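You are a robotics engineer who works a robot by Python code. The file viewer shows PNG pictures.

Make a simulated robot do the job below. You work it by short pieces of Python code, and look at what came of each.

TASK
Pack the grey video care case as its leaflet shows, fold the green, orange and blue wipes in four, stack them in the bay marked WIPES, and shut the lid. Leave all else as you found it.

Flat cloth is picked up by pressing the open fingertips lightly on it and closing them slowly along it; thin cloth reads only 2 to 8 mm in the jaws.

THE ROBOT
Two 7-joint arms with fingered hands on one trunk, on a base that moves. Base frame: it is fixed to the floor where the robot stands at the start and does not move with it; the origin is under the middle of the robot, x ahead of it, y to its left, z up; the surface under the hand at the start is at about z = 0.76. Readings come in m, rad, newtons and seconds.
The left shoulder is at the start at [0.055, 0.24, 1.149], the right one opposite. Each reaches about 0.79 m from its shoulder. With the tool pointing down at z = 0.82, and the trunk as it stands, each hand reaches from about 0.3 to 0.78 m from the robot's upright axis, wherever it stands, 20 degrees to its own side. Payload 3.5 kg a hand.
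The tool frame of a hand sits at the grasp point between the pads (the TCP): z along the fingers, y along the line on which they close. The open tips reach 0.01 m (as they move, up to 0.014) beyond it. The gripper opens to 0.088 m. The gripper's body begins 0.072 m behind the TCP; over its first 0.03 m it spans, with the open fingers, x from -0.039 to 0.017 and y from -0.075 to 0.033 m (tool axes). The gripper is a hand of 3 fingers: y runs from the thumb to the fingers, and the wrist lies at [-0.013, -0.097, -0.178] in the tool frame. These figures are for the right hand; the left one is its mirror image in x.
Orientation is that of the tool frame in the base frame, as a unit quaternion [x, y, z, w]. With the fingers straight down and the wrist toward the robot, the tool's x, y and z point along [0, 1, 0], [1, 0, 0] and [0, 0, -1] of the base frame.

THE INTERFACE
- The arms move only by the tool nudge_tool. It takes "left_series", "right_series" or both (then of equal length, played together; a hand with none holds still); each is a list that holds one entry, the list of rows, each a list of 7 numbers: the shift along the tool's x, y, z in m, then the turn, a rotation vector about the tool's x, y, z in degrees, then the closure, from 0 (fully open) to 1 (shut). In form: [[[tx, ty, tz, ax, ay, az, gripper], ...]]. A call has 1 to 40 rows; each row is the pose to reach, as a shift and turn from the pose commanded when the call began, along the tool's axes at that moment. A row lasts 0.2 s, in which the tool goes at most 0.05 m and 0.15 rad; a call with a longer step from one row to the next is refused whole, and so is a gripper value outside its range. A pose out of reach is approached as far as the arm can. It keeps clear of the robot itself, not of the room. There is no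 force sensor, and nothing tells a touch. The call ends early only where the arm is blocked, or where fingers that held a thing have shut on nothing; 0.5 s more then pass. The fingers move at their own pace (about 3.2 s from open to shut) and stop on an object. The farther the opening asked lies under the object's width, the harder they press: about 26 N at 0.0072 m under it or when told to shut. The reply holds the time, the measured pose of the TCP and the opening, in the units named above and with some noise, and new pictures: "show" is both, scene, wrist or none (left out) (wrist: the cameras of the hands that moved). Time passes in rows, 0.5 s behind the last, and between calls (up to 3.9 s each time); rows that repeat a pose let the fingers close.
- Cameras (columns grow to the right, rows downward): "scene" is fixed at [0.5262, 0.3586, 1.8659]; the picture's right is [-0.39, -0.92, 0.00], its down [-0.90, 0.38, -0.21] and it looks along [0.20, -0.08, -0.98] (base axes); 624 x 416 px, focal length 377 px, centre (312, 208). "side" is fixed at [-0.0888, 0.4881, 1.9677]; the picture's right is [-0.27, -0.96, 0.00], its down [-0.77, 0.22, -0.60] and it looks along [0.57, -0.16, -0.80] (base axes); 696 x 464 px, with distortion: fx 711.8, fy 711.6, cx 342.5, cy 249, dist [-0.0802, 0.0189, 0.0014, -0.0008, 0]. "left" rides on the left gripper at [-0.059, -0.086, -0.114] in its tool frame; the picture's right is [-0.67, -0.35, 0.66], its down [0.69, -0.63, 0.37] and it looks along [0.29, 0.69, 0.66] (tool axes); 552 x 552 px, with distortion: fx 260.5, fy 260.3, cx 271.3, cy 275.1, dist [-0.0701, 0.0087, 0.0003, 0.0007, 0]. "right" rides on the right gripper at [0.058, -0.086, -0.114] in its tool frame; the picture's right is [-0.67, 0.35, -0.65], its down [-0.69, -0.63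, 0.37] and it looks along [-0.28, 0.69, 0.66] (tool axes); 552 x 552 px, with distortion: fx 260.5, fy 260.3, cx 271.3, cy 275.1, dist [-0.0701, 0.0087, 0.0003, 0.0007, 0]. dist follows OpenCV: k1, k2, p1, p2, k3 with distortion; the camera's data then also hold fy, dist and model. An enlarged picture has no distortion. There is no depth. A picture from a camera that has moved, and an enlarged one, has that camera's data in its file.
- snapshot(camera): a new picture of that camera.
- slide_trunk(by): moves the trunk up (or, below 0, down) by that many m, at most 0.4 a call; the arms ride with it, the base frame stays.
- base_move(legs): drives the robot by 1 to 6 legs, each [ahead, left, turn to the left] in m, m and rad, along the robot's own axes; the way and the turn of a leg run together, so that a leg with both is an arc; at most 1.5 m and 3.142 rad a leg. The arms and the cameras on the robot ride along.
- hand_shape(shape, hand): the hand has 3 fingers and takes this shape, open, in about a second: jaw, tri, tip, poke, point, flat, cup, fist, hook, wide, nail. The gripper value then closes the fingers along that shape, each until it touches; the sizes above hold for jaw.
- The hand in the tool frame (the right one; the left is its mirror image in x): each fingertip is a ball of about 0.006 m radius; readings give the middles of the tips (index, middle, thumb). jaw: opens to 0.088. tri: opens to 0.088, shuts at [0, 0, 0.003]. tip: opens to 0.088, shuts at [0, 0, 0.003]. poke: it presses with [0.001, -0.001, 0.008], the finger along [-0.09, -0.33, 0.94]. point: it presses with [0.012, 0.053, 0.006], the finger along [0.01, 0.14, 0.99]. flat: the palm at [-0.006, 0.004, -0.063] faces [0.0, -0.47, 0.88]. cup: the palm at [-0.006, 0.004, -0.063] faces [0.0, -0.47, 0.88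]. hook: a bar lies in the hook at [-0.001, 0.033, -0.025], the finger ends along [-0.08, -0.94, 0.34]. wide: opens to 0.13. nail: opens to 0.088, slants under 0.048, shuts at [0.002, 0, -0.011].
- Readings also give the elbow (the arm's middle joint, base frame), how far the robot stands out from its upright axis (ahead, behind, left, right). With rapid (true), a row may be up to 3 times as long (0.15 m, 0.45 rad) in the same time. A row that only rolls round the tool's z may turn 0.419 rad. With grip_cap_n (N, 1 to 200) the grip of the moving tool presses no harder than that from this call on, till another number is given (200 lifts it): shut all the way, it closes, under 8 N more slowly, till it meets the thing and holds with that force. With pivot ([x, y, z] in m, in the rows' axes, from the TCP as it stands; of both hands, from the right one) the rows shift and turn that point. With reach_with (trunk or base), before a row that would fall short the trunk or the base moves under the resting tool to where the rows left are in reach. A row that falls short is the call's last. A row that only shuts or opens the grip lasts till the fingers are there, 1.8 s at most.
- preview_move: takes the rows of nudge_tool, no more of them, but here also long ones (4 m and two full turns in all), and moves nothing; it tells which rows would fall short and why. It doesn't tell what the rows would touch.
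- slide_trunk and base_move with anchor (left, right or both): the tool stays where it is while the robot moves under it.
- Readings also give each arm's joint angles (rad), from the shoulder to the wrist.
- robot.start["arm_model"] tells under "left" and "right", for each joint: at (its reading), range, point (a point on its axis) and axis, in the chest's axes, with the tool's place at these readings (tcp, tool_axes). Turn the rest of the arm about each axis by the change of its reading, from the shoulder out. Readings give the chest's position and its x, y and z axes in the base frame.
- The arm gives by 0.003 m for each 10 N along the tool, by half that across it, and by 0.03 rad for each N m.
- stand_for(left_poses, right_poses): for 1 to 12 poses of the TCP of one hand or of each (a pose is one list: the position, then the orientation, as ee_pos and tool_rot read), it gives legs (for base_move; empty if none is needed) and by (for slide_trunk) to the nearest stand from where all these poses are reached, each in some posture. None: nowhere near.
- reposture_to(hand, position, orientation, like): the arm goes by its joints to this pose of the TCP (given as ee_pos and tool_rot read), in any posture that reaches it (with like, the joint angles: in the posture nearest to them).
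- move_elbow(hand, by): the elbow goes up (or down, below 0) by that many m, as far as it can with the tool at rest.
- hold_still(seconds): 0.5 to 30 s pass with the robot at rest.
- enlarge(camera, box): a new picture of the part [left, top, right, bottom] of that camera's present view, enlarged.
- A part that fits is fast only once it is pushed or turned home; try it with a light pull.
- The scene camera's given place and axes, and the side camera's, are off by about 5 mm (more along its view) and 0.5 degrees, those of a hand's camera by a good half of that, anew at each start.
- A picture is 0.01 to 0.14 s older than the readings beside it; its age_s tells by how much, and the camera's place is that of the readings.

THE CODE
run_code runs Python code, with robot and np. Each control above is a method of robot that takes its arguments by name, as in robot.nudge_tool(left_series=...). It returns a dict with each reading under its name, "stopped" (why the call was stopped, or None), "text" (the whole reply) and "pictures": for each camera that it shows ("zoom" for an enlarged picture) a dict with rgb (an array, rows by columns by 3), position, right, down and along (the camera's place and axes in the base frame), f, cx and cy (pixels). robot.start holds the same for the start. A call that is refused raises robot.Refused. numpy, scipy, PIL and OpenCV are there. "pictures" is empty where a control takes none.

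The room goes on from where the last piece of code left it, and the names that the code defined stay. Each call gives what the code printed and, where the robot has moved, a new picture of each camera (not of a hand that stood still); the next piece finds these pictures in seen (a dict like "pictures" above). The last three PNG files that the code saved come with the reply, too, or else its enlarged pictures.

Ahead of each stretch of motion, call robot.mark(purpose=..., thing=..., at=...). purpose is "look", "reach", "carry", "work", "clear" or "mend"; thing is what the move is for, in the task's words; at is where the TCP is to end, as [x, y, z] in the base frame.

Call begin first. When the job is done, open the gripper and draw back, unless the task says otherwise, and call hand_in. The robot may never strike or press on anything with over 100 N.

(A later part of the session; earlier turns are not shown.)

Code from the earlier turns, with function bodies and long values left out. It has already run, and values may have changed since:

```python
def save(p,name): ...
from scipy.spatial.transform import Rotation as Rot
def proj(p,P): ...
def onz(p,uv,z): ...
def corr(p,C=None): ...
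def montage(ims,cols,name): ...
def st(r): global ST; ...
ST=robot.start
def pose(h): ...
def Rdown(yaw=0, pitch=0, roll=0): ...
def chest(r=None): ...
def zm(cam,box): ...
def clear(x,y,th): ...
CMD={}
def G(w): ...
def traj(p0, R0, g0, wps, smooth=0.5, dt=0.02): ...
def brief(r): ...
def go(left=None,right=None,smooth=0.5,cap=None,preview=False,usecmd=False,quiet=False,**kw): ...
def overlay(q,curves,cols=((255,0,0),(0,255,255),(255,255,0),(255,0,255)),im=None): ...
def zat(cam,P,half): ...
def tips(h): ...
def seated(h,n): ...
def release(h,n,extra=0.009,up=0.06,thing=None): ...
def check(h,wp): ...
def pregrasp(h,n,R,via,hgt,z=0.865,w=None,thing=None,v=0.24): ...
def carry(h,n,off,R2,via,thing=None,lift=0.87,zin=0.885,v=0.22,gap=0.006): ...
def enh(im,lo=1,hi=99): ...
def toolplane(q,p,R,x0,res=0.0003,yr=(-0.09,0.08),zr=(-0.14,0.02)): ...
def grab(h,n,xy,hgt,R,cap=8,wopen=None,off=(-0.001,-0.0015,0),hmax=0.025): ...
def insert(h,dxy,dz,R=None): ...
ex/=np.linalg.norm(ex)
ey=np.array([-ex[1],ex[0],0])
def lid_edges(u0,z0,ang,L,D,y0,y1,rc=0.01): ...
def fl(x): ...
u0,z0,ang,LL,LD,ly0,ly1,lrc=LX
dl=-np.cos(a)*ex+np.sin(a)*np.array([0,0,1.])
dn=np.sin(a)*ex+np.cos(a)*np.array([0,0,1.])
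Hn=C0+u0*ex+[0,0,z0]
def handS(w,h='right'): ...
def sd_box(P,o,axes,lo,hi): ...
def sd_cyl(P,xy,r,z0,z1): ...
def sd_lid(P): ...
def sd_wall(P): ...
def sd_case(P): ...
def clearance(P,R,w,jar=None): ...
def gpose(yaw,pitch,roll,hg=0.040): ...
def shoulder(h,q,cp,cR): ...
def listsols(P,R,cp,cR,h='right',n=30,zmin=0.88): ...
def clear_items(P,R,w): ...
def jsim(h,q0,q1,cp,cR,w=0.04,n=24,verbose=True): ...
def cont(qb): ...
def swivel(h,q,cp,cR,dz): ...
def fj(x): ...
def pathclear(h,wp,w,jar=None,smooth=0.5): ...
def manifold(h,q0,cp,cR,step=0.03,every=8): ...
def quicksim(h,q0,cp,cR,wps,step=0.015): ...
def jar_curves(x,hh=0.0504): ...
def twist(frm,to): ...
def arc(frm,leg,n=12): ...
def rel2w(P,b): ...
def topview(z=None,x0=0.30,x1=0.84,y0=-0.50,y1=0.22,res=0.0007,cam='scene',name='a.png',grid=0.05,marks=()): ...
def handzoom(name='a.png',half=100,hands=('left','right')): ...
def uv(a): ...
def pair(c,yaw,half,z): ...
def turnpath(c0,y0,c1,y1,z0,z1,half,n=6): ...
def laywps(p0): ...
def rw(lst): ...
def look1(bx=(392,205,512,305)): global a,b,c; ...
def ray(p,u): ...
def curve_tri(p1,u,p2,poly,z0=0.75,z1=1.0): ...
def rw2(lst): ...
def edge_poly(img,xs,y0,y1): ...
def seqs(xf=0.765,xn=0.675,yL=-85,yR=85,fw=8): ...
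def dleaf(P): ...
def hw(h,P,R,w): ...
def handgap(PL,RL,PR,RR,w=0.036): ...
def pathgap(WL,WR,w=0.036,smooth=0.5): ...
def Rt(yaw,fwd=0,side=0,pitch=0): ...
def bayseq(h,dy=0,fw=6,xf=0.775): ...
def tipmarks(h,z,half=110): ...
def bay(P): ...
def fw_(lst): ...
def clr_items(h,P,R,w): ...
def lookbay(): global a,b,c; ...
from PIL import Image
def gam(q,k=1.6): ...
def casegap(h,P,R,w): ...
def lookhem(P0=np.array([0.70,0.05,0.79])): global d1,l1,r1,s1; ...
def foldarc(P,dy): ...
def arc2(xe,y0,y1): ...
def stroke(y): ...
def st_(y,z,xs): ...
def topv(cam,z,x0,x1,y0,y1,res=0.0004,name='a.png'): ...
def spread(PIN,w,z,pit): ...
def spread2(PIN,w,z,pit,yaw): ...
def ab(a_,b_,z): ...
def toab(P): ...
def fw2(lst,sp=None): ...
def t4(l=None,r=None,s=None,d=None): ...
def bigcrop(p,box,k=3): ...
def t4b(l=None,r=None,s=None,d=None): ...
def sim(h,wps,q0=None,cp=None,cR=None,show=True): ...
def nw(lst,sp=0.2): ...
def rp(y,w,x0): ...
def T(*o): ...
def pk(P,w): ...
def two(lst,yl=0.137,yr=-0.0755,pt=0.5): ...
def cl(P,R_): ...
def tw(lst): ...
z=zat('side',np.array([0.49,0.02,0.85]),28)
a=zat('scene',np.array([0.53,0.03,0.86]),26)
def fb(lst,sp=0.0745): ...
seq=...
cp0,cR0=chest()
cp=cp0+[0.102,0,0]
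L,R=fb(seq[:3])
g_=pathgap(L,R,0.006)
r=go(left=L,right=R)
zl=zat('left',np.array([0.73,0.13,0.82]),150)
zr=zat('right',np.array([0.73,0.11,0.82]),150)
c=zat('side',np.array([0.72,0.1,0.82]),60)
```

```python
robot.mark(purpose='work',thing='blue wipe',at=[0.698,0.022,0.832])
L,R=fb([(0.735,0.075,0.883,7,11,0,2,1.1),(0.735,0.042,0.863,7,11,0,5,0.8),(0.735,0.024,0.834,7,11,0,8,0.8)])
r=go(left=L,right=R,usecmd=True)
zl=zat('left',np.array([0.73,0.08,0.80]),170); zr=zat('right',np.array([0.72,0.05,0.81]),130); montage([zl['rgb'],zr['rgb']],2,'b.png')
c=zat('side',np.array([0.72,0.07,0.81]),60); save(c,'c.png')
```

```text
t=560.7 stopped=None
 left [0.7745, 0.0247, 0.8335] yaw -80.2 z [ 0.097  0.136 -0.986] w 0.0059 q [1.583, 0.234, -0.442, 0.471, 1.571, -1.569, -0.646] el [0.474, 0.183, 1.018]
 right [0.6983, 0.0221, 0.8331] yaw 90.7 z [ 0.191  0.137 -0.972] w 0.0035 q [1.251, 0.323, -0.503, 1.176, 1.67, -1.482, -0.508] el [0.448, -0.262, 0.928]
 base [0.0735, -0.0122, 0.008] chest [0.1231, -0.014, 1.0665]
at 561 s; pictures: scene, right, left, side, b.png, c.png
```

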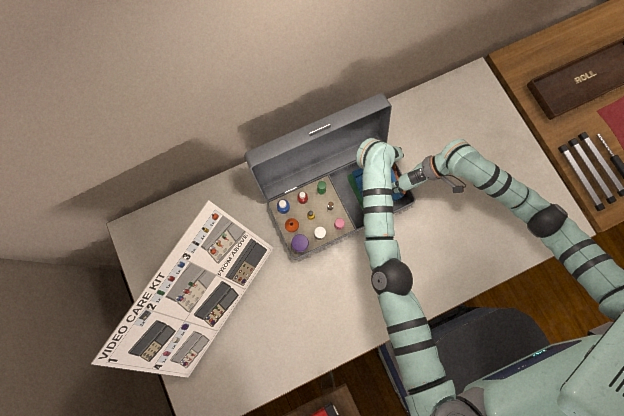

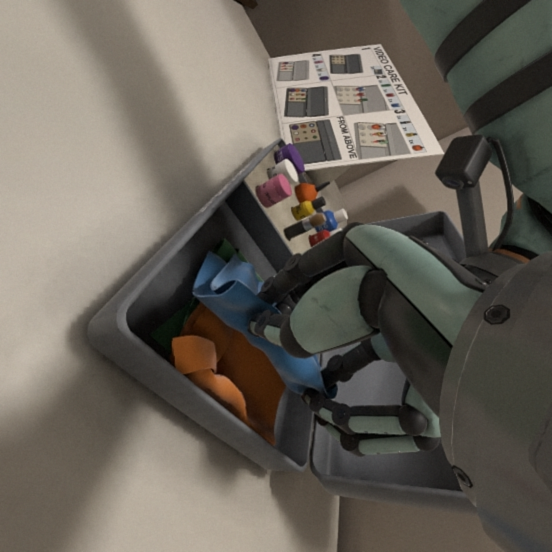

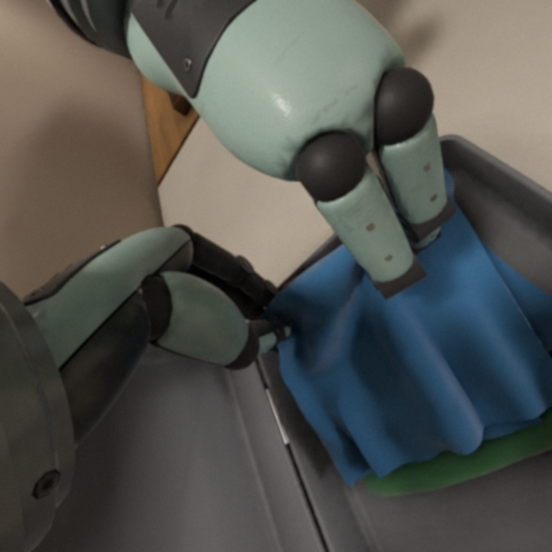

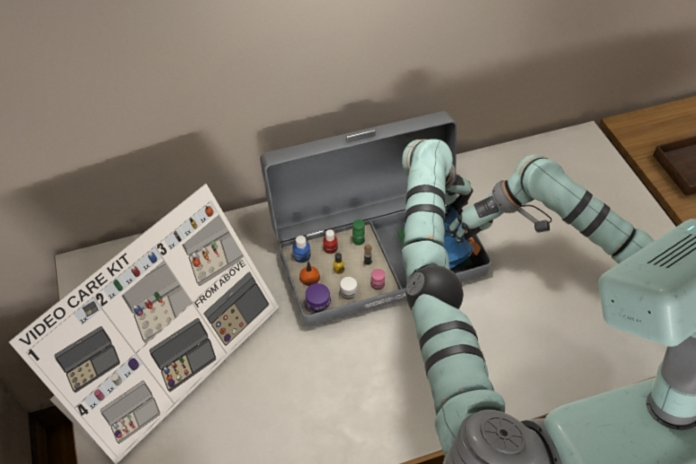

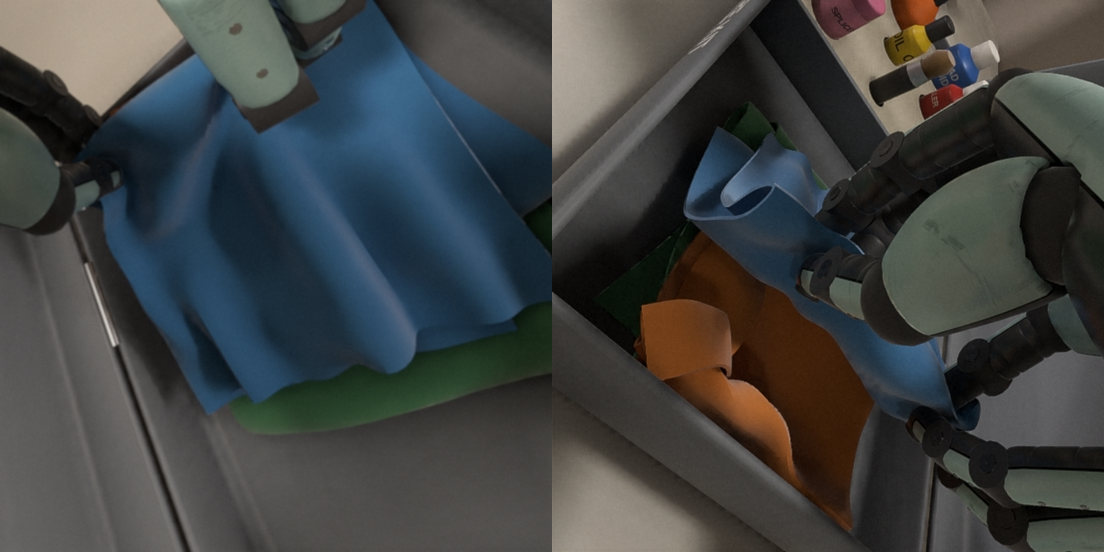

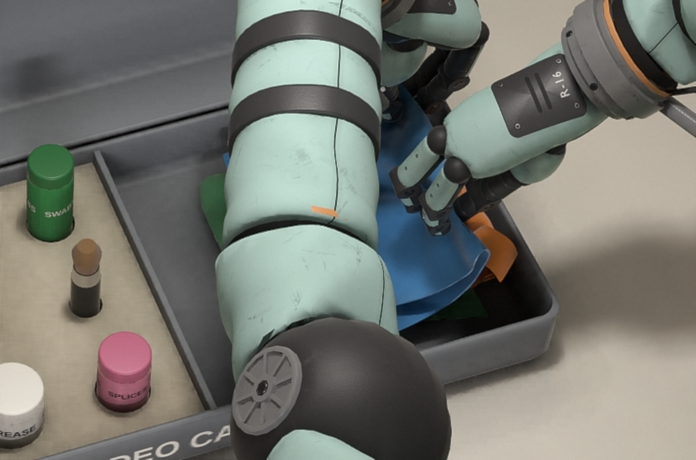

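```python
robot.mark(purpose='clear',thing='blue wipe',at=[0.69,-0.07,0.89])
L,R=fb([(0.735,0.021,0.825,7,11,0,8,0.5)])
pL,RL=L[-1][:2]; pR,RR=R[-1][:2]
print(casegap('left',pL,RL,0.03),casegap('right',pR,RR,0.03))
L+=[(pL,RL,G(0.03),('t',0.2)),(pL+[0,0,0.003],RL,None,('t',1.1)),(pL+[-0.003,0.003,0.04],RL,None,('t',0.7)),(np.array([0.75,0.12,0.91]),Rt(-55,8,pitch=0),None,('t',1.3))]
R+=[(pR,RR,G(0.03),('t',0.2)),(pR+[0,0,0.003],RR,None,('t',1.1)),(pR+[-0.003,-0.003,0.04],RR,None,('t',0.7)),(np.array([0.69,-0.06,0.885]),Rt(65,8,pitch=3),None,('t',1.3))]
check('left',L); check('right',R); g_=pathgap(L,R,0.03); print(g_); assert g_>0.01
r=go(left=L,right=R,usecmd=True)
P=np.array([0.735,0.055,0.80])
zl=zat('left',P,130); zr=zat('right',P,110); montage([zl['rgb'],zr['rgb']],2,'b.png')
c=zat('side',P,50); save(c,'c.png'); a=zat('scene',P,35); save(a,'a.png')
```

```text
{'front': 0.118, 'right': 0.017, 'back': 0.039, 'div': 0.116} {'front': 0.046, 'right': 0.016, 'back': 0.113, 'div': 0.115}
sim [ 1.25  0.6  -0.34  1.3   1.57 -1.63  0.05] err 0.0 (0.43, 4) elbow zmin 0.959
sim [ 1.18  0.57 -0.49  1.54  1.55 -1.54  0.11] err 0.0 (0.72, 2) elbow zmin 0.926
0.0189
t=566.2 stopped=None
 left [0.7502, 0.1201, 0.9099] yaw -55.4 z [ 0.134  0.    -0.991] w 0.0285 q [1.253, 0.592, -0.333, 1.311, 1.571, -1.653, 0.061] el [0.443, 0.318, 0.959]
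 right [0.6903, -0.0601, 0.8847] yaw 65.8 z [ 0.16   0.053 -0.986] w 0.0293 q [1.183, 0.579, -0.497, 1.559, 1.562, -1.529, 0.117] el [0.437, -0.341, 0.936]
 base [0.0735, -0.0122, 0.008] chest [0.1228, -0.0137, 1.0666]
at 566 s; pictures: scene, right, left, side, b.png, c.png, a.png
```

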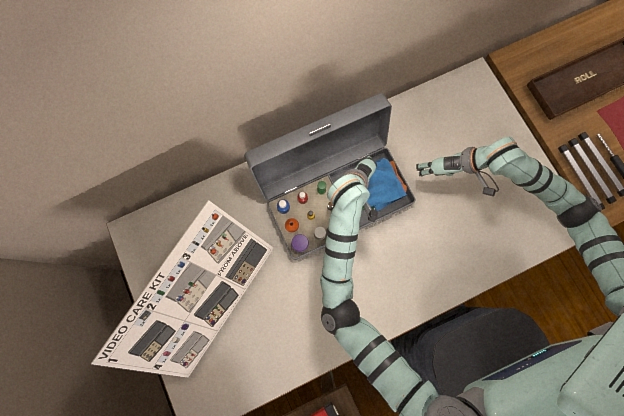

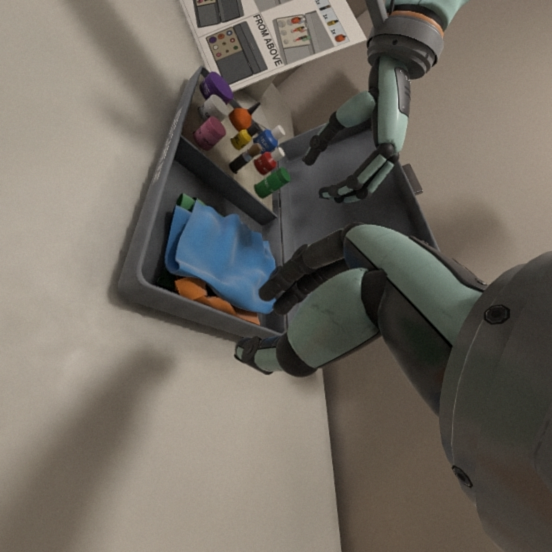

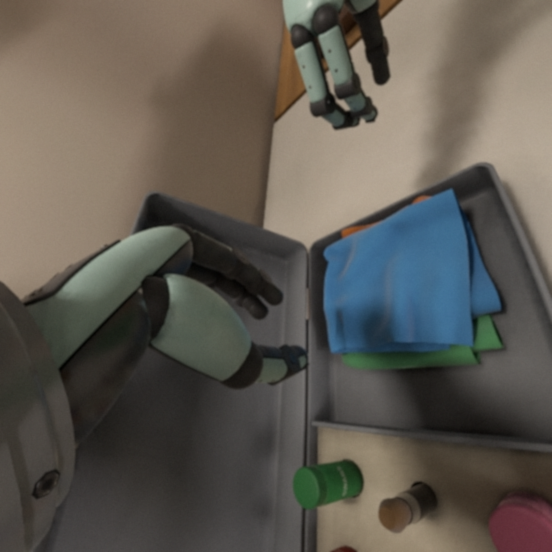

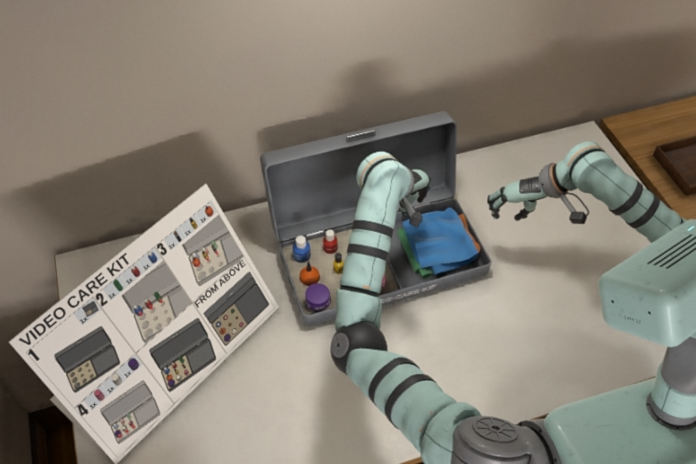

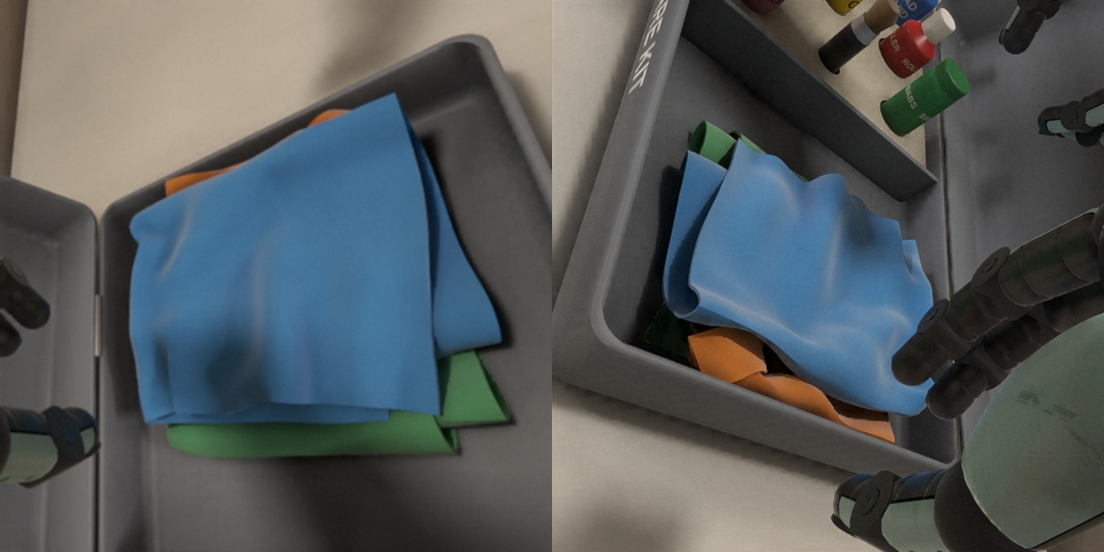

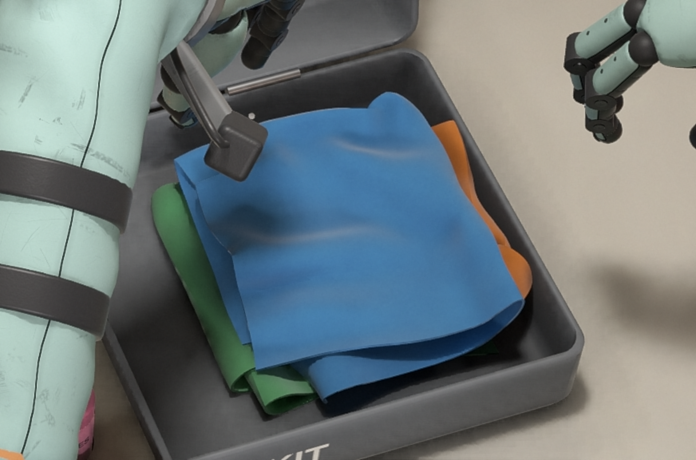

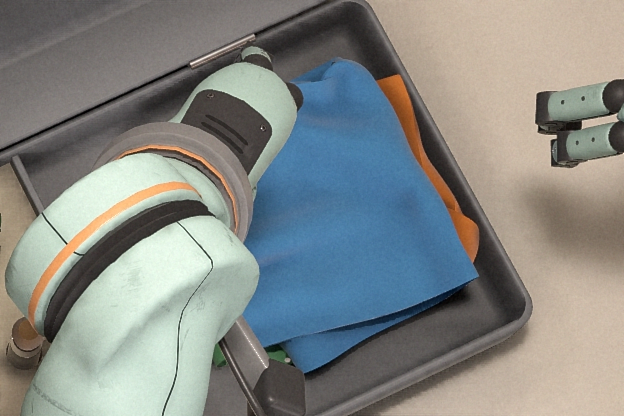

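```python
print('top corner',T((zl,(440,415)),(zr,(186,137)),(c,(257,370))))
print('2nd corner',T((zl,(388,419)),(c,(240,343))))
print('bottom corner',T((zl,(502,343)),(zr,(136,152)),(c,(327,402)),(a,(307,374))))
print('fold near',T((zl,(395,93)),(zr,(145,292)),(c,(524,298)),(a,(479,274))))
print('far end corner',T((zl,(145,422)),(zr,(363,240)),(c,(175,160))))
print('fold far',T((zl,(130,225)),(c,(388,93)),(a,(340,59))))
print('orange roll',T((zr,(137,338)),(a,(467,262))))
Pt=np.array([0.881,0.185,0.99])
t1=zat('side',Pt,32); t2=zat('scene',Pt,22); t3=zat('right',Pt,40)
montage([t1['rgb'],t2['rgb']],2,'a.png'); save(t3,'b.png')
print(Hn,ex,ey,dl,dn,LL,LD,ly0,ly1)
```

```text
top corner (array([0.6827, 0.1155, 0.7848]), [0.0018, 0.002, 0.0002])
2nd corner (array([0.7013, 0.1158, 0.7808]), [0.0007, 0.0007])
bottom corner (array([0.6621, 0.0902, 0.7808]), [0.0025, 0.001, 0.0014, 0.0019])
fold near (array([0.6682, 0.0001, 0.8144]), [0.0022, 0.0042, 0.0011, 0.0026])
far end corner (array([0.7945, 0.117 , 0.8008]), [0.0013, 0.0014, 0.0002])
fold far (array([0.7967, 0.0135, 0.8132]), [0.0004, 0.0005, 0.0001])
orange roll (array([ 0.6782, -0.0044,  0.7944]), [0.0029, 0.0029])
[0.8229 0.1837 0.802 ] [ 0.999   0.0446 -0.    ] [-0.0446  0.999   0.    ] [0.2451 0.011  0.9694] [ 0.9685  0.0433 -0.2454] 0.18992216104028656 0.0443318819485698 -0.20036639108682638 0.19710016931467522
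at 566 s; pictures: a.png, b.png
```

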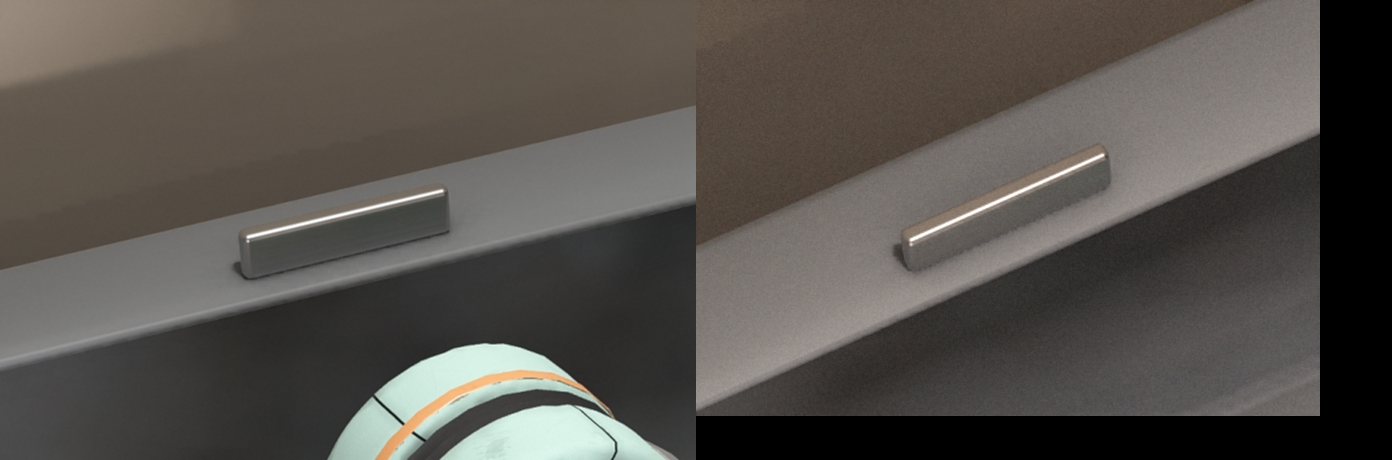

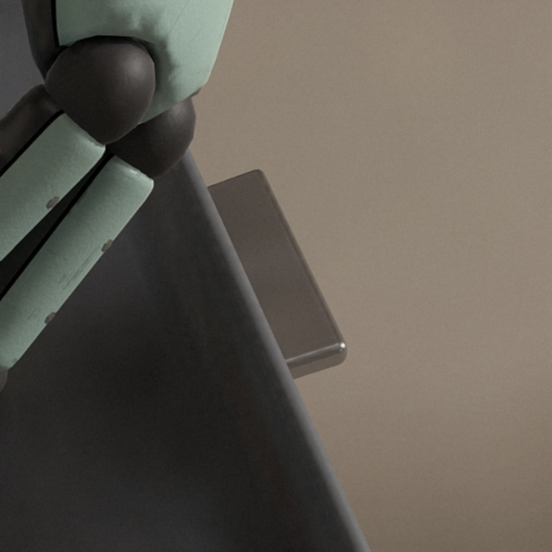

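```python
P=np.array([0.675,0.098,0.785])
y1=zat('left',P,50); y2=zat('right',P,36); y3=zat('side',P,22); y4=zat('scene',P,16)
montage([y1['rgb'],y2['rgb']],2,'a.png'); save(y3,'b.png'); save(y4,'c.png')
print('tab TL',T((t1,(243,235)),(t2,(210,236)),(t3,(262,171))))
print('tab TR',T((t1,(445,188)),(t2,(409,148)),(t3,(344,345))))
print('tab BL',T((t1,(250,277)),(t2,(216,270))))
print('tab BR',T((t1,(449,231)),(t2,(414,187))))
```

```text
tab TL (array([0.8795, 0.2151, 0.9984]), [0.0005, 0.0014, 0.001])
tab TR (array([0.882 , 0.1573, 0.9979]), [0.0004, 0.0016, 0.0015])
tab BL (array([0.8772, 0.214 , 0.9837]), [0.0002, 0.0002])
tab BR (array([0.8781, 0.1566, 0.9849]), [0.0001, 0.0001])
at 566 s; pictures: a.png, b.png, c.png
```

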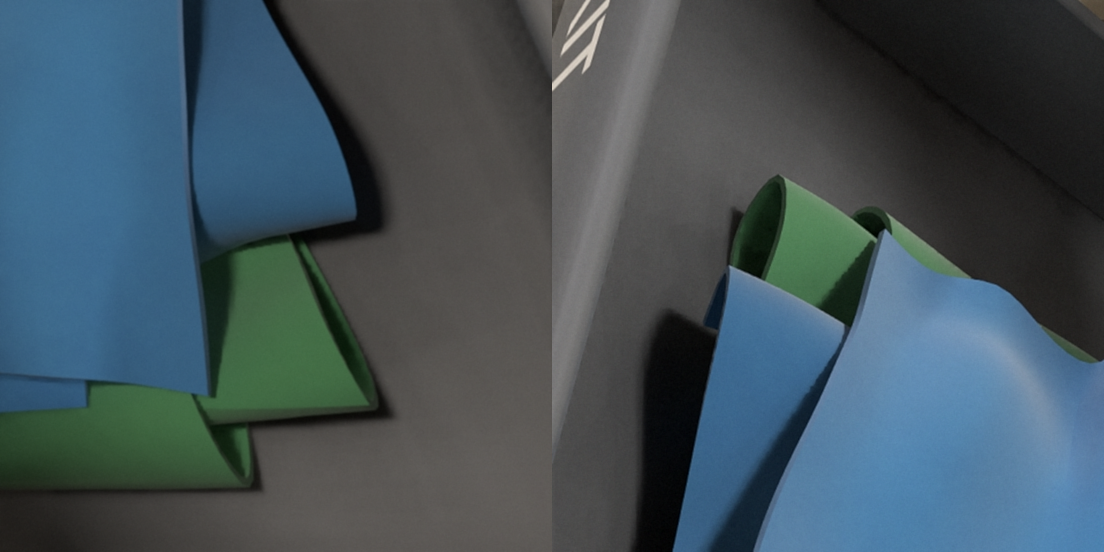

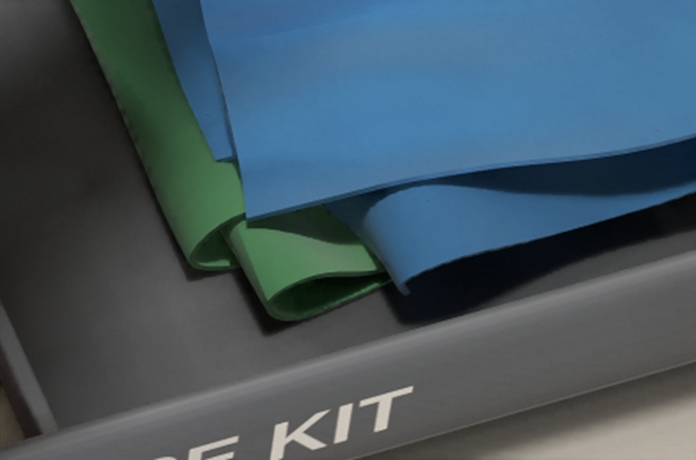

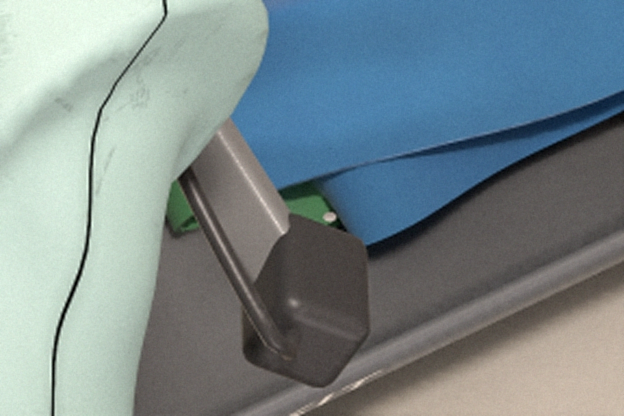

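```python
for z in (0.768,0.772,0.776,0.78): print(z,onz(corr(y2),(154,326),z).round(4), proj(corr(y3),onz(corr(y2),(154,326),z)[None]).round(0), proj(corr(y1),onz(corr(y2),(154,326),z)[None]).round(0))
print('curl fold',T((y1,(356,219)),(y2,(177,266)),(y3,(404,290))))
print('A',T((y1,(210,396)),(y2,(333,229)),(y3,(247,222))))
print('B',T((y1,(86,408)),(y3,(217,161))))
print('C?',T((y1,(203,260)),(y3,(327,204))))
print('green loops',T((y1,(376,405)),(y2,(227,176)),(y3,(272,312))))
y5=zat('right',np.array([0.665,0.085,0.778]),20); y6=zat('side',np.array([0.668,0.088,0.778]),12)
save(gam(y5,0.6) if True else y5,'a.png') if isinstance(gam(y5,0.6),dict) else Image.fromarray(gam(y5,0.6)).save('a.png')
g6=gam(y6,0.6); save(g6,'b.png') if isinstance(g6,dict) else Image.fromarray(g6).save('b.png')
```

```text
0.768 [0.6657 0.0922 0.768 ] [[383. 311.]] [[364. 249.]]
0.772 [0.6641 0.0882 0.772 ] [[407. 301.]] [[365. 214.]]
0.776 [0.6625 0.0842 0.776 ] [[431. 291.]] [[366. 179.]]
0.78 [0.6609 0.0802 0.78  ] [[456. 281.]] [[367. 142.]]
curl fold (array([0.6622, 0.0914, 0.781 ]), [0.002, 0.0012, 0.0011])
A (array([0.683 , 0.1158, 0.7843]), [0.0017, 0.0014, 0.0003])
B (array([0.7012, 0.1154, 0.7797]), [0.0002, 0.0002])
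C? (array([0.6818, 0.0978, 0.7852]), [0.0018, 0.0018])
green loops (array([0.666 , 0.1166, 0.7788]), [0.0018, 0.0009, 0.0013])
at 566 s; pictures: a.png, b.png
```

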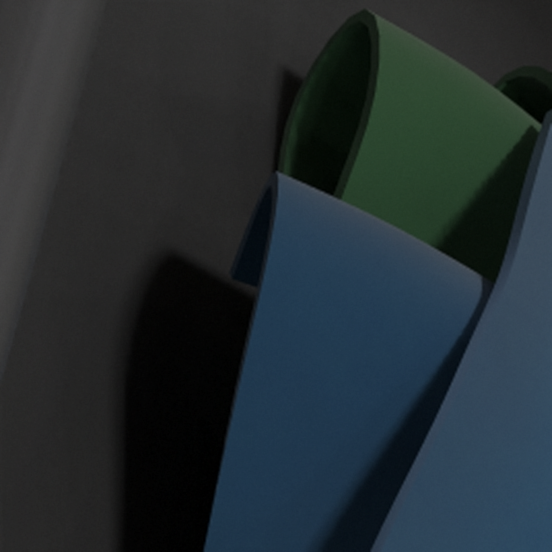

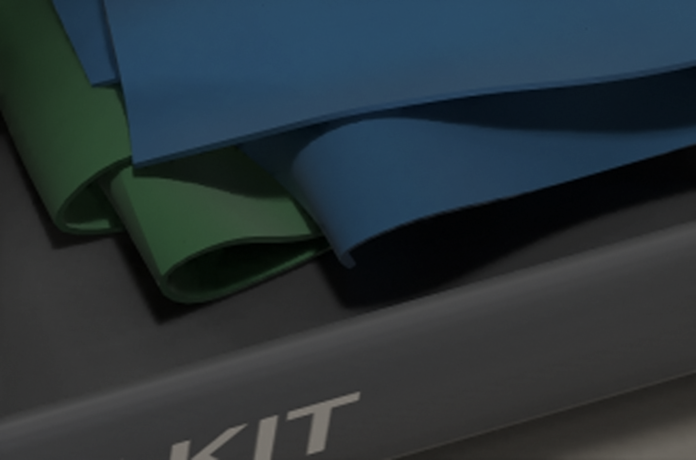

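```python
Ht=Hn-[0,0,0.002]; ez=np.array([0,0,1.])
def lidax(th):
    t=np.radians(th); return -np.cos(t)*ex+np.sin(t)*ez, np.sin(t)*ex+np.cos(t)*ez
def boxd(a_,b_,lo,hi):
    return np.hypot(np.maximum(np.maximum(lo[0]-a_,a_-hi[0]),0),np.maximum(np.maximum(lo[1]-b_,b_-hi[1]),0))
def lidgap(h,P,R_,w,th):
    W_,ra=hw(h,P,R_,w); l,n=lidax(th); d=W_-Ht; a_=d@l; b_=d@n
    g=np.minimum(boxd(a_,b_,(0,0.041),(0.19,0.0445)),boxd(a_,b_,(0.187,0),(0.19,0.0445)))-ra
    loc=R_.inv().apply(W_-P)
    th_=loc[:,1]<-0.005; fi=(loc[:,1]>0.005)
    return g,loc,a_,b_
W_,ra=hw('left',np.zeros(3),Rot.identity(),0.07); print(len(W_)); print(np.c_[W_,ra].round(3)[::2])
```

```text
75
[[-0.005  0.041  0.003  0.006]
 [-0.005  0.044 -0.01   0.008]
 [-0.005  0.046 -0.018  0.008]
 [-0.005  0.048 -0.027  0.009]
 [-0.004  0.033 -0.049  0.01 ]
 [ 0.009  0.041  0.003  0.006]
 [ 0.01   0.044 -0.01   0.008]
 [ 0.011  0.046 -0.018  0.008]
 [ 0.012  0.048 -0.027  0.009]
 [ 0.014  0.033 -0.049  0.01 ]
 [-0.003  0.019 -0.068  0.014]
 [-0.003 -0.005 -0.081  0.014]
 [-0.003 -0.028 -0.094  0.015]
 [ 0.011  0.019 -0.068  0.014]
 [ 0.011 -0.005 -0.081  0.014]
 [ 0.011 -0.028 -0.094  0.015]
 [ 0.025  0.019 -0.068  0.014]
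 [ 0.025 -0.005 -0.081  0.014]
 [ 0.025 -0.028 -0.094  0.015]
 [ 0.    -0.041  0.002  0.008]
 [ 0.    -0.042 -0.011  0.009]
 [ 0.    -0.042 -0.018  0.01 ]
 [-0.001 -0.043 -0.037  0.011]
 [-0.002 -0.043 -0.046  0.012]
 [-0.003 -0.028 -0.07   0.017]
 [-0.016 -0.039 -0.123  0.01 ]
 [ 0.006 -0.025 -0.134  0.01 ]
 [ 0.033 -0.03  -0.13   0.01 ]
 [ 0.045 -0.05  -0.115  0.01 ]
 [ 0.033 -0.07  -0.1    0.01 ]
 [ 0.006 -0.075 -0.096  0.01 ]
 [-0.016 -0.061 -0.107  0.01 ]
 [ 0.013 -0.084 -0.16   0.045]
 [-0.062 -0.094 -0.122  0.017]
 [-0.038 -0.086 -0.128  0.014]
 [-0.015 -0.078 -0.135  0.01 ]
 [-0.004  0.031 -0.058  0.01 ]
 [-0.004 -0.03  -0.052  0.013]]
at 566 s; pictures: none, as the robot has not moved
```

```python
def lidpose(th,p,w,yv=-0.065,yaw=2.56,touch=0.0,deep=0.176):
    R_=Rdown(yaw,p); l,n=lidax(th); S=handS(w,'left'); tipsL=R_.apply(np.array([[-0.005,w/2+0.006,0.003],[0.009,w/2+0.006,0.003],[0,-w/2-0.006,0.002]]))
    r=deep-(tipsL@l).max()
    best=None
    for b in np.arange(0.06,-0.03,-0.0005):
        P=Ht+r*l+b*n+yv*ey; g,loc,a_,b_=lidgap('left',P,R_,w,th)
        fi=(loc[:,1]>0.015)&(loc[:,2]>-0.06); tb=(loc[:,1]<-0.02)&(loc[:,2]>-0.06)&(np.abs(loc[:,0])<0.005)
        if g[fi].min()<=touch and b_[0]>0.04:
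            return P,R_,round(g[fi].min(),4),round(g[tb].min(),4),round(g[~fi&~tb].min(),4),((tipsL+P-Ht)@l).round(3)
sched=[(104.2,22),(90,23),(75,25),(60,28),(45,31),(32,34),(22,35),(15,35)]
for w in (0.07,0.08):
    print('w',w)
    for th,p in sched:
        o=lidpose(th,p,w); print(th,p,o[0].round(3),o[2:])
w=0.08
sim('left',[((0.79,0.12,1.0),Rdown(-10,15)),((0.86,0.12,1.02),Rdown(2.5,22))]+[lidpose(th,p,w)[:2] for th,p in sched]);
```

```text
w 0.07
104.2 22 [0.887 0.121 0.944] (np.float64(-0.0003), np.float64(0.0191), np.float64(0.0163), array([0.176, 0.176, 0.128]))
90 23 [0.842 0.119 0.963] (np.float64(-0.0003), np.float64(0.0202), np.float64(0.0255), array([0.176, 0.176, 0.145]))
75 25 [0.792 0.117 0.969] (np.float64(-0.0003), np.float64(0.0244), np.float64(0.0344), array([0.176, 0.176, 0.163]))
60 28 [0.746 0.115 0.958] (np.float64(-0.0001), np.float64(0.0225), np.float64(0.0346), array([0.172, 0.172, 0.176]))
45 31 [0.715 0.114 0.927] (np.float64(-0.0004), np.float64(0.0161), np.float64(0.0197), array([0.155, 0.155, 0.176]))
32 34 [0.697 0.113 0.898] (np.float64(-0.0003), np.float64(0.0078), np.float64(0.0156), array([0.142, 0.142, 0.176]))
22 35 [0.689 0.113 0.875] (np.float64(-0.0002), np.float64(-0.0013), np.float64(0.0151), array([0.131, 0.131, 0.176]))
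15 35 [0.685 0.112 0.86 ] (np.float64(-0.0), np.float64(-0.0075), np.float64(0.0125), array([0.123, 0.123, 0.176]))
w 0.08
104.2 22 [0.885 0.121 0.941] (np.float64(-0.0002), np.float64(0.0214), np.float64(0.0134), array([0.176, 0.176, 0.122]))
90 23 [0.839 0.119 0.961] (np.float64(-0.0), np.float64(0.0226), np.float64(0.0267), array([0.176, 0.176, 0.141]))
75 25 [0.789 0.117 0.967] (np.float64(-0.0003), np.float64(0.0282), np.float64(0.0336), array([0.176, 0.176, 0.161]))
60 28 [0.742 0.115 0.955] (np.float64(-0.0001), np.float64(0.0301), np.float64(0.0345), array([0.172, 0.172, 0.176]))
45 31 [0.713 0.114 0.923] (np.float64(-0.0001), np.float64(0.0228), np.float64(0.0178), array([0.153, 0.153, 0.176]))
32 34 [0.696 0.113 0.893] (np.float64(-0.0002), np.float64(0.0131), np.float64(0.0118), array([0.138, 0.138, 0.176]))
22 35 [0.69  0.113 0.87 ] (np.float64(-0.0001), np.float64(0.003), np.float64(0.0103), array([0.125, 0.125, 0.176]))
15 35 [0.688 0.113 0.855] (np.float64(-0.0002), np.float64(-0.0042), np.float64(0.0092), array([0.116, 0.116, 0.176]))
l [0.79 0.12 1.  ] [ 1.37  0.56 -0.37  1.4   1.07 -1.68  0.95] err 0.0 (0.96, 2) el [0.461 0.298 0.988]
l [0.86 0.12 1.02] [ 1.54  0.47 -0.45  1.05  0.75 -1.44  1.01] err 0.0 (0.87, 2) el [0.478 0.255 1.025]
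l [0.885 0.121 0.941] [ 1.49  0.43 -0.53  0.88  0.63 -1.17  0.97] err 0.0 (0.83, 2) el [0.474 0.245 1.003]
l [0.839 0.119 0.961] [ 1.36  0.49 -0.48  1.25  0.67 -1.44  1.11] err 0.0 (0.84, 2) el [0.462 0.275 0.974]
l [0.789 0.117 0.967] [ 1.24  0.52 -0.44  1.56  0.69 -1.64  1.23] err 0.0 (0.89, 2) el [0.445 0.295 0.945]
l [0.742 0.115 0.955] [ 1.11  0.53 -0.44  1.81  0.64 -1.75  1.32] err 0.0 (0.71, 4) el [0.423 0.31  0.912]
l [0.713 0.114 0.923] [ 0.98  0.54 -0.49  1.94  0.51 -1.72  1.38] err 0.0 (0.57, 4) el [0.396 0.324 0.882]
l [0.696 0.113 0.893] [ 0.88  0.56 -0.56  2.    0.36 -1.64  1.43] err 0.0 (0.52, 4) el [0.374 0.335 0.864]
l [0.69  0.113 0.87 ] [ 0.83  0.57 -0.6   2.    0.27 -1.58  1.46] err 0.0 (0.51, 4) el [0.361 0.341 0.855]
l [0.688 0.113 0.855] [ 0.81  0.57 -0.63  1.99  0.23 -1.54  1.48] err 0.0 (0.52, 4) el [0.355 0.343 0.851]
at 566 s; pictures: none, as the robot has not moved
```

```python
robot.mark(purpose='work',thing='blue wipe',at=[0.735,0.016,0.79])
Rp=Rt(6,0,pitch=0.5); Pp=np.array([0.735,0.016,0.79])
print(casegap('right',Pp,Rp,0.086))
R=[(np.array([0.72,-0.005,0.87]),Rt(22,3,pitch=1),G(0.086),('t',1.4)),(Pp+[0,0,0.045],Rp,None,('t',0.9)),(Pp,Rp,None,('t',1.0)),(Pp,Rp,None,('t',0.4)),(Pp+[0,0,0.05],Rp,None,('t',0.8)),(np.array([0.66,-0.11,0.89]),Rt(30,3,pitch=3),None,('t',1.4))]
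L=[(np.array([0.77,0.135,0.985]),Rdown(-20,10),G(0.064),('t',1.5)),(np.array([0.82,0.125,1.02]),Rdown(2.56,20),None,('t',1.2)),(np.array([0.872,0.121,1.005]),Rdown(2.56,22),None,('t',1.0))]
check('left',L); check('right',R); g_=pathgap(L,R,0.08); print(g_); assert g_>0.015
p0,R0=CMD['left']; O,_=traj(p0,R0,0,L,0.5); print('lid gap',min(lidgap('left',o[:3],R0*Rot.from_rotvec(o[3:6]),0.064,104.2)[0].min() for o in O))
```

```text
{'front': 0.032, 'right': 0.016, 'back': 0.031, 'div': 0.127}
sim [ 1.56  0.47 -0.51  0.97  0.74 -1.35  1.  ] err 0.0 (0.87, 2) elbow zmin 0.96
sim [ 1.06  0.65 -0.46  1.87  1.3  -1.77  0.95] err 0.0 (0.61, 2) elbow zmin 0.917
0.0607
lid gap 0.027463123699985638
at 566 s; pictures: none, as the robot has not moved
```

```python
r=go(left=L,right=R,usecmd=True)
P=np.array([0.735,0.055,0.80])
zr=zat('right',P,90); zl=zat('left',np.array([0.885,0.12,0.98]),150); montage([zl['rgb'],zr['rgb']],2,'b.png')
c=zat('side',np.array([0.74,0.18,0.82]),125); save(c,'c.png'); a=zat('scene',P,35); save(a,'a.png')
```

```text
t=573.5 stopped=None
 left [0.873, 0.1205, 1.0048] yaw 2.3 z [ 0.373  0.02  -0.928] w 0.0655 q [1.557, 0.473, -0.508, 0.984, 0.747, -1.358, 0.998] el [0.476, 0.253, 1.031]
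 right [0.6607, -0.1099, 0.8897] yaw 30.1 z [ 0.1    0.025 -0.995] w 0.0819 q [1.052, 0.646, -0.449, 1.887, 1.295, -1.785, 0.955] el [0.411, -0.371, 0.915]
 base [0.0735, -0.0122, 0.008] chest [0.1225, -0.0142, 1.0672]
at 574 s; pictures: scene, right, left, side, b.png, c.png, a.png
```

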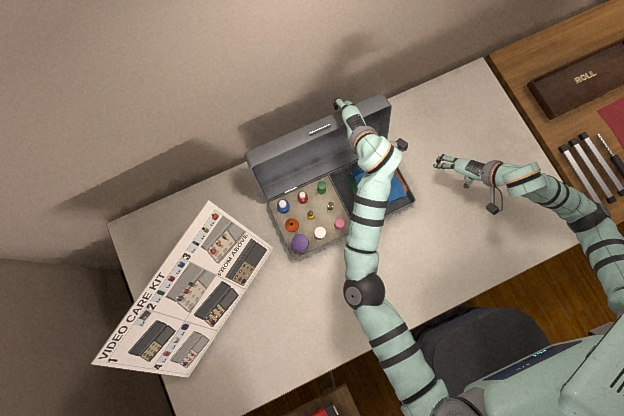

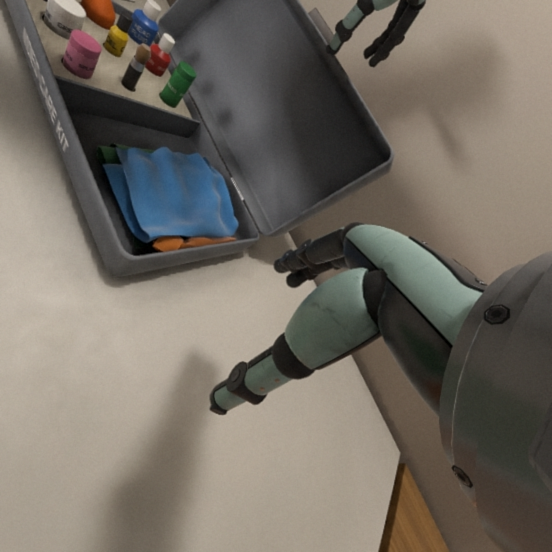

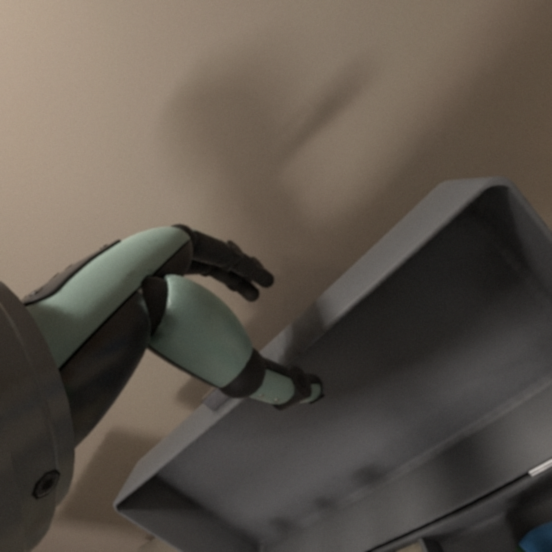

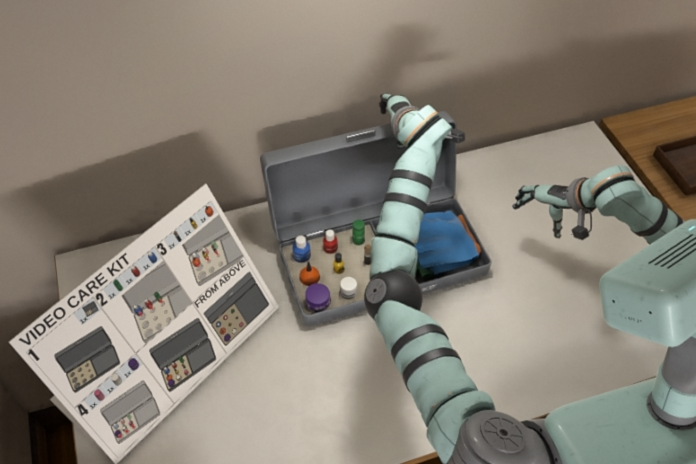

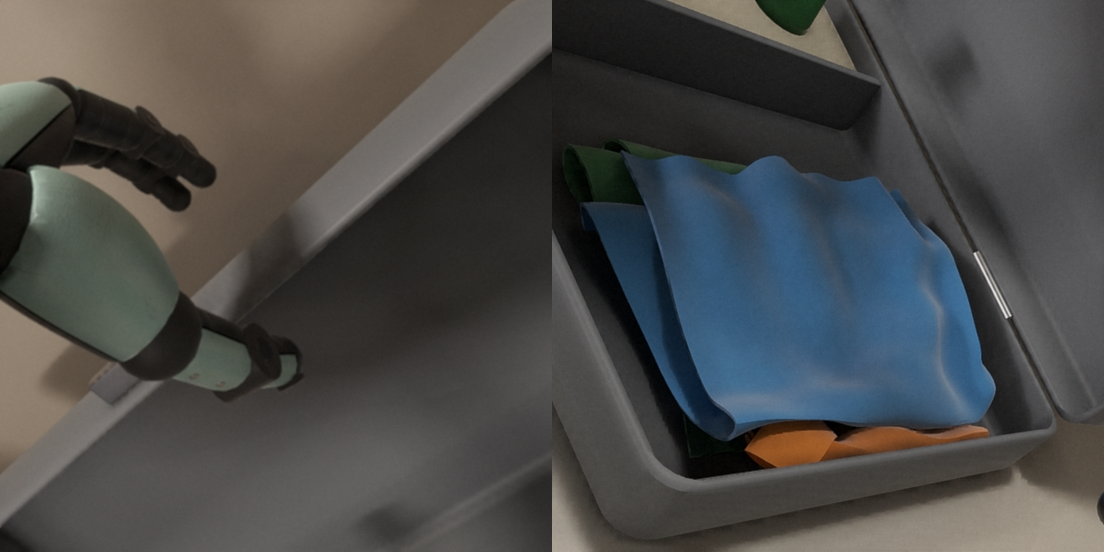

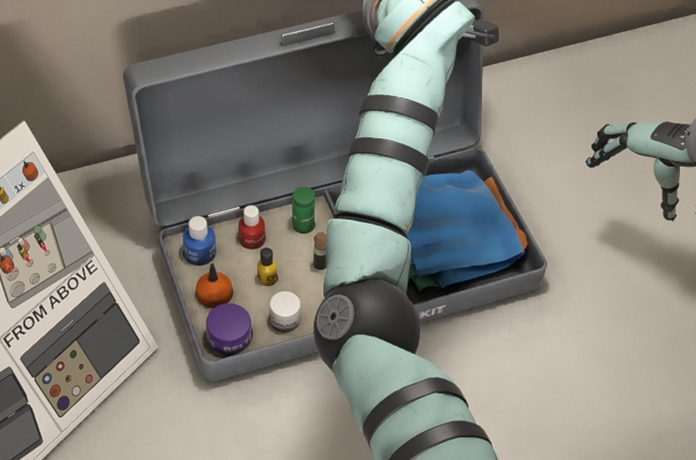

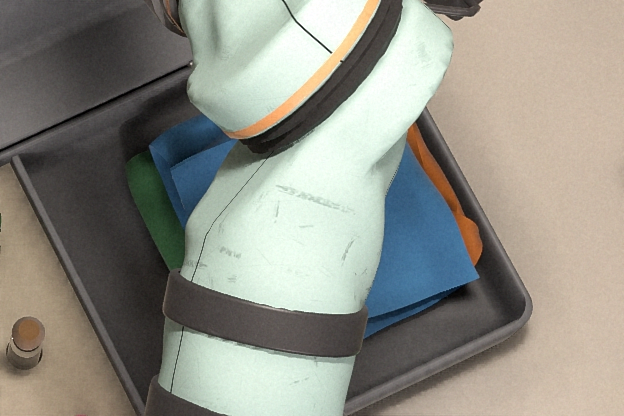

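```python
q1=zm('side',[0,180,290,464]); save(q1,'a.png')
q2=zat('scene',np.array([0.73,0.28,0.81]),42); save(q2,'b.png')
q3=zm('side',[185,265,280,345]); q4=zat('right',np.array([0.73,-0.01,0.80]),70); montage([q3['rgb'],q4['rgb']],2,'c.png')
```

```text
at 574 s; pictures: a.png, b.png, c.png
```

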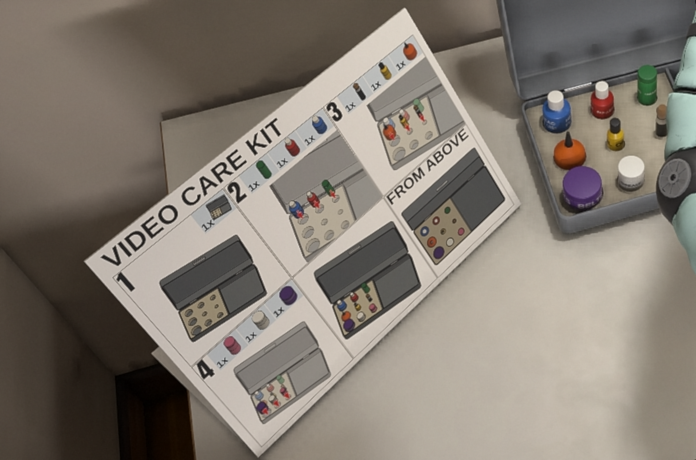

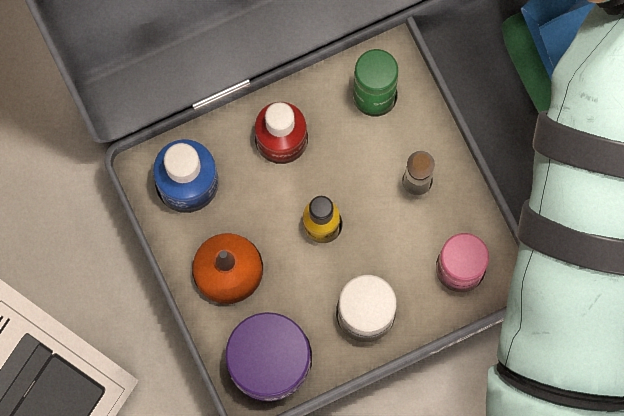

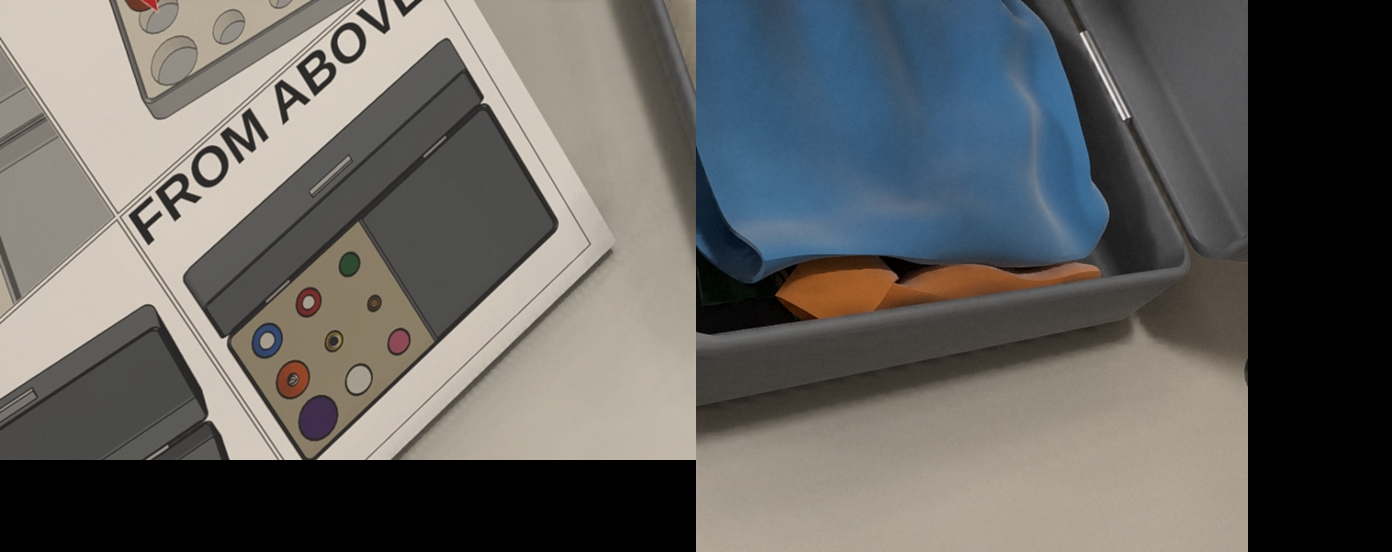

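```python
w=0.064
def lp(th,p,t,w=0.064,touch=0.0,deep=0.176,g=None):
    o=lidpose(th,p,w,touch=touch,deep=deep); print(th,o[0].round(3),[float(v) for v in o[2:5]]); return (o[0],o[1],g,('t',t))
robot.mark(purpose='work',thing='lid',at=lidpose(82,24,w)[0].round(3).tolist())
L=[(np.array([0.886,0.121,0.975]),Rdown(2.56,22),None,('t',0.6)),lp(104.2,22,0.6,touch=0.006),lp(100,22,0.6),lp(94,22.5,0.5),lp(88,23,0.45),lp(82,24,0.5)]
p0,R0=CMD['left']; O,_=traj(p0,R0,0,L[:2],0.5); print('approach gap',min(lidgap('left',o[:3],R0*Rot.from_rotvec(o[3:6]),0.064,104.2)[0].min() for o in O))
r=go(left=L,usecmd=True)
print(np.round(pose('left')[0]-L[-1][0],4), np.round(tips('left'),3).tolist())
def lidcurves(th):
    l,n=lidax(th); C=[]
    for b in (0,0.0445):
        C.append(np.array([Hn+a_*l+b*n+v*ey for a_,v in [(0,-0.199),(0.19,-0.199),(0.19,0.197),(0,0.197)]]))
    return C
def dens(C,k=40): return [np.vstack([np.linspace(c_[i],c_[i+1],k) for i in range(len(c_)-1)]) for c_ in C]
rim=np.array([Hn+u*ex+v*ey for u,v in [(0,-0.199),(-0.19,-0.199),(-0.19,0.197),(0,0.197)]])
def looklid(th):
    c=zat('side',np.array([0.74,0.18,0.86]),135); z=zat('right',np.array([0.76,0.04,0.88]),170)
    Image.fromarray(overlay(c,dens(lidcurves(th)+[rim]))).save('c.png'); Image.fromarray(overlay(z,dens(lidcurves(th)+[rim]))).save('b.png')
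looklid(82)
```

```text
104.2 [0.896 0.122 0.943] [0.006, 0.01, 0.011]
100 [0.875 0.121 0.952] [-0.0002, 0.0175, 0.0201]
94 [0.857 0.12  0.96 ] [-0.0004, 0.0179, 0.0228]
88 [0.837 0.119 0.966] [-0.0004, 0.0194, 0.0262]
82 [0.817 0.118 0.969] [-0.0005, 0.0216, 0.0298]
approach gap 0.004484152939822895
t=577.7 stopped=None
 left [0.8175, 0.1184, 0.9687] yaw 2.4 z [ 0.403  0.018 -0.915] w 0.0651 q [1.332, 0.536, -0.497, 1.407, 0.719, -1.543, 1.197] el [0.455, 0.292, 0.97]
 right [0.6607, -0.1097, 0.8898] yaw 30.1 z [ 0.101  0.027 -0.995] w 0.0819 q [1.054, 0.648, -0.449, 1.887, 1.299, -1.787, 0.956] el [0.412, -0.371, 0.915]
 base [0.0735, -0.0122, 0.008] chest [0.1227, -0.0141, 1.0665]
[ 0.0003  0.     -0.0001] [[0.855, 0.115, 0.98], [0.853, 0.129, 0.982], [0.784, 0.117, 0.95]]
at 578 s; pictures: scene, left, side, c.png, b.png
```

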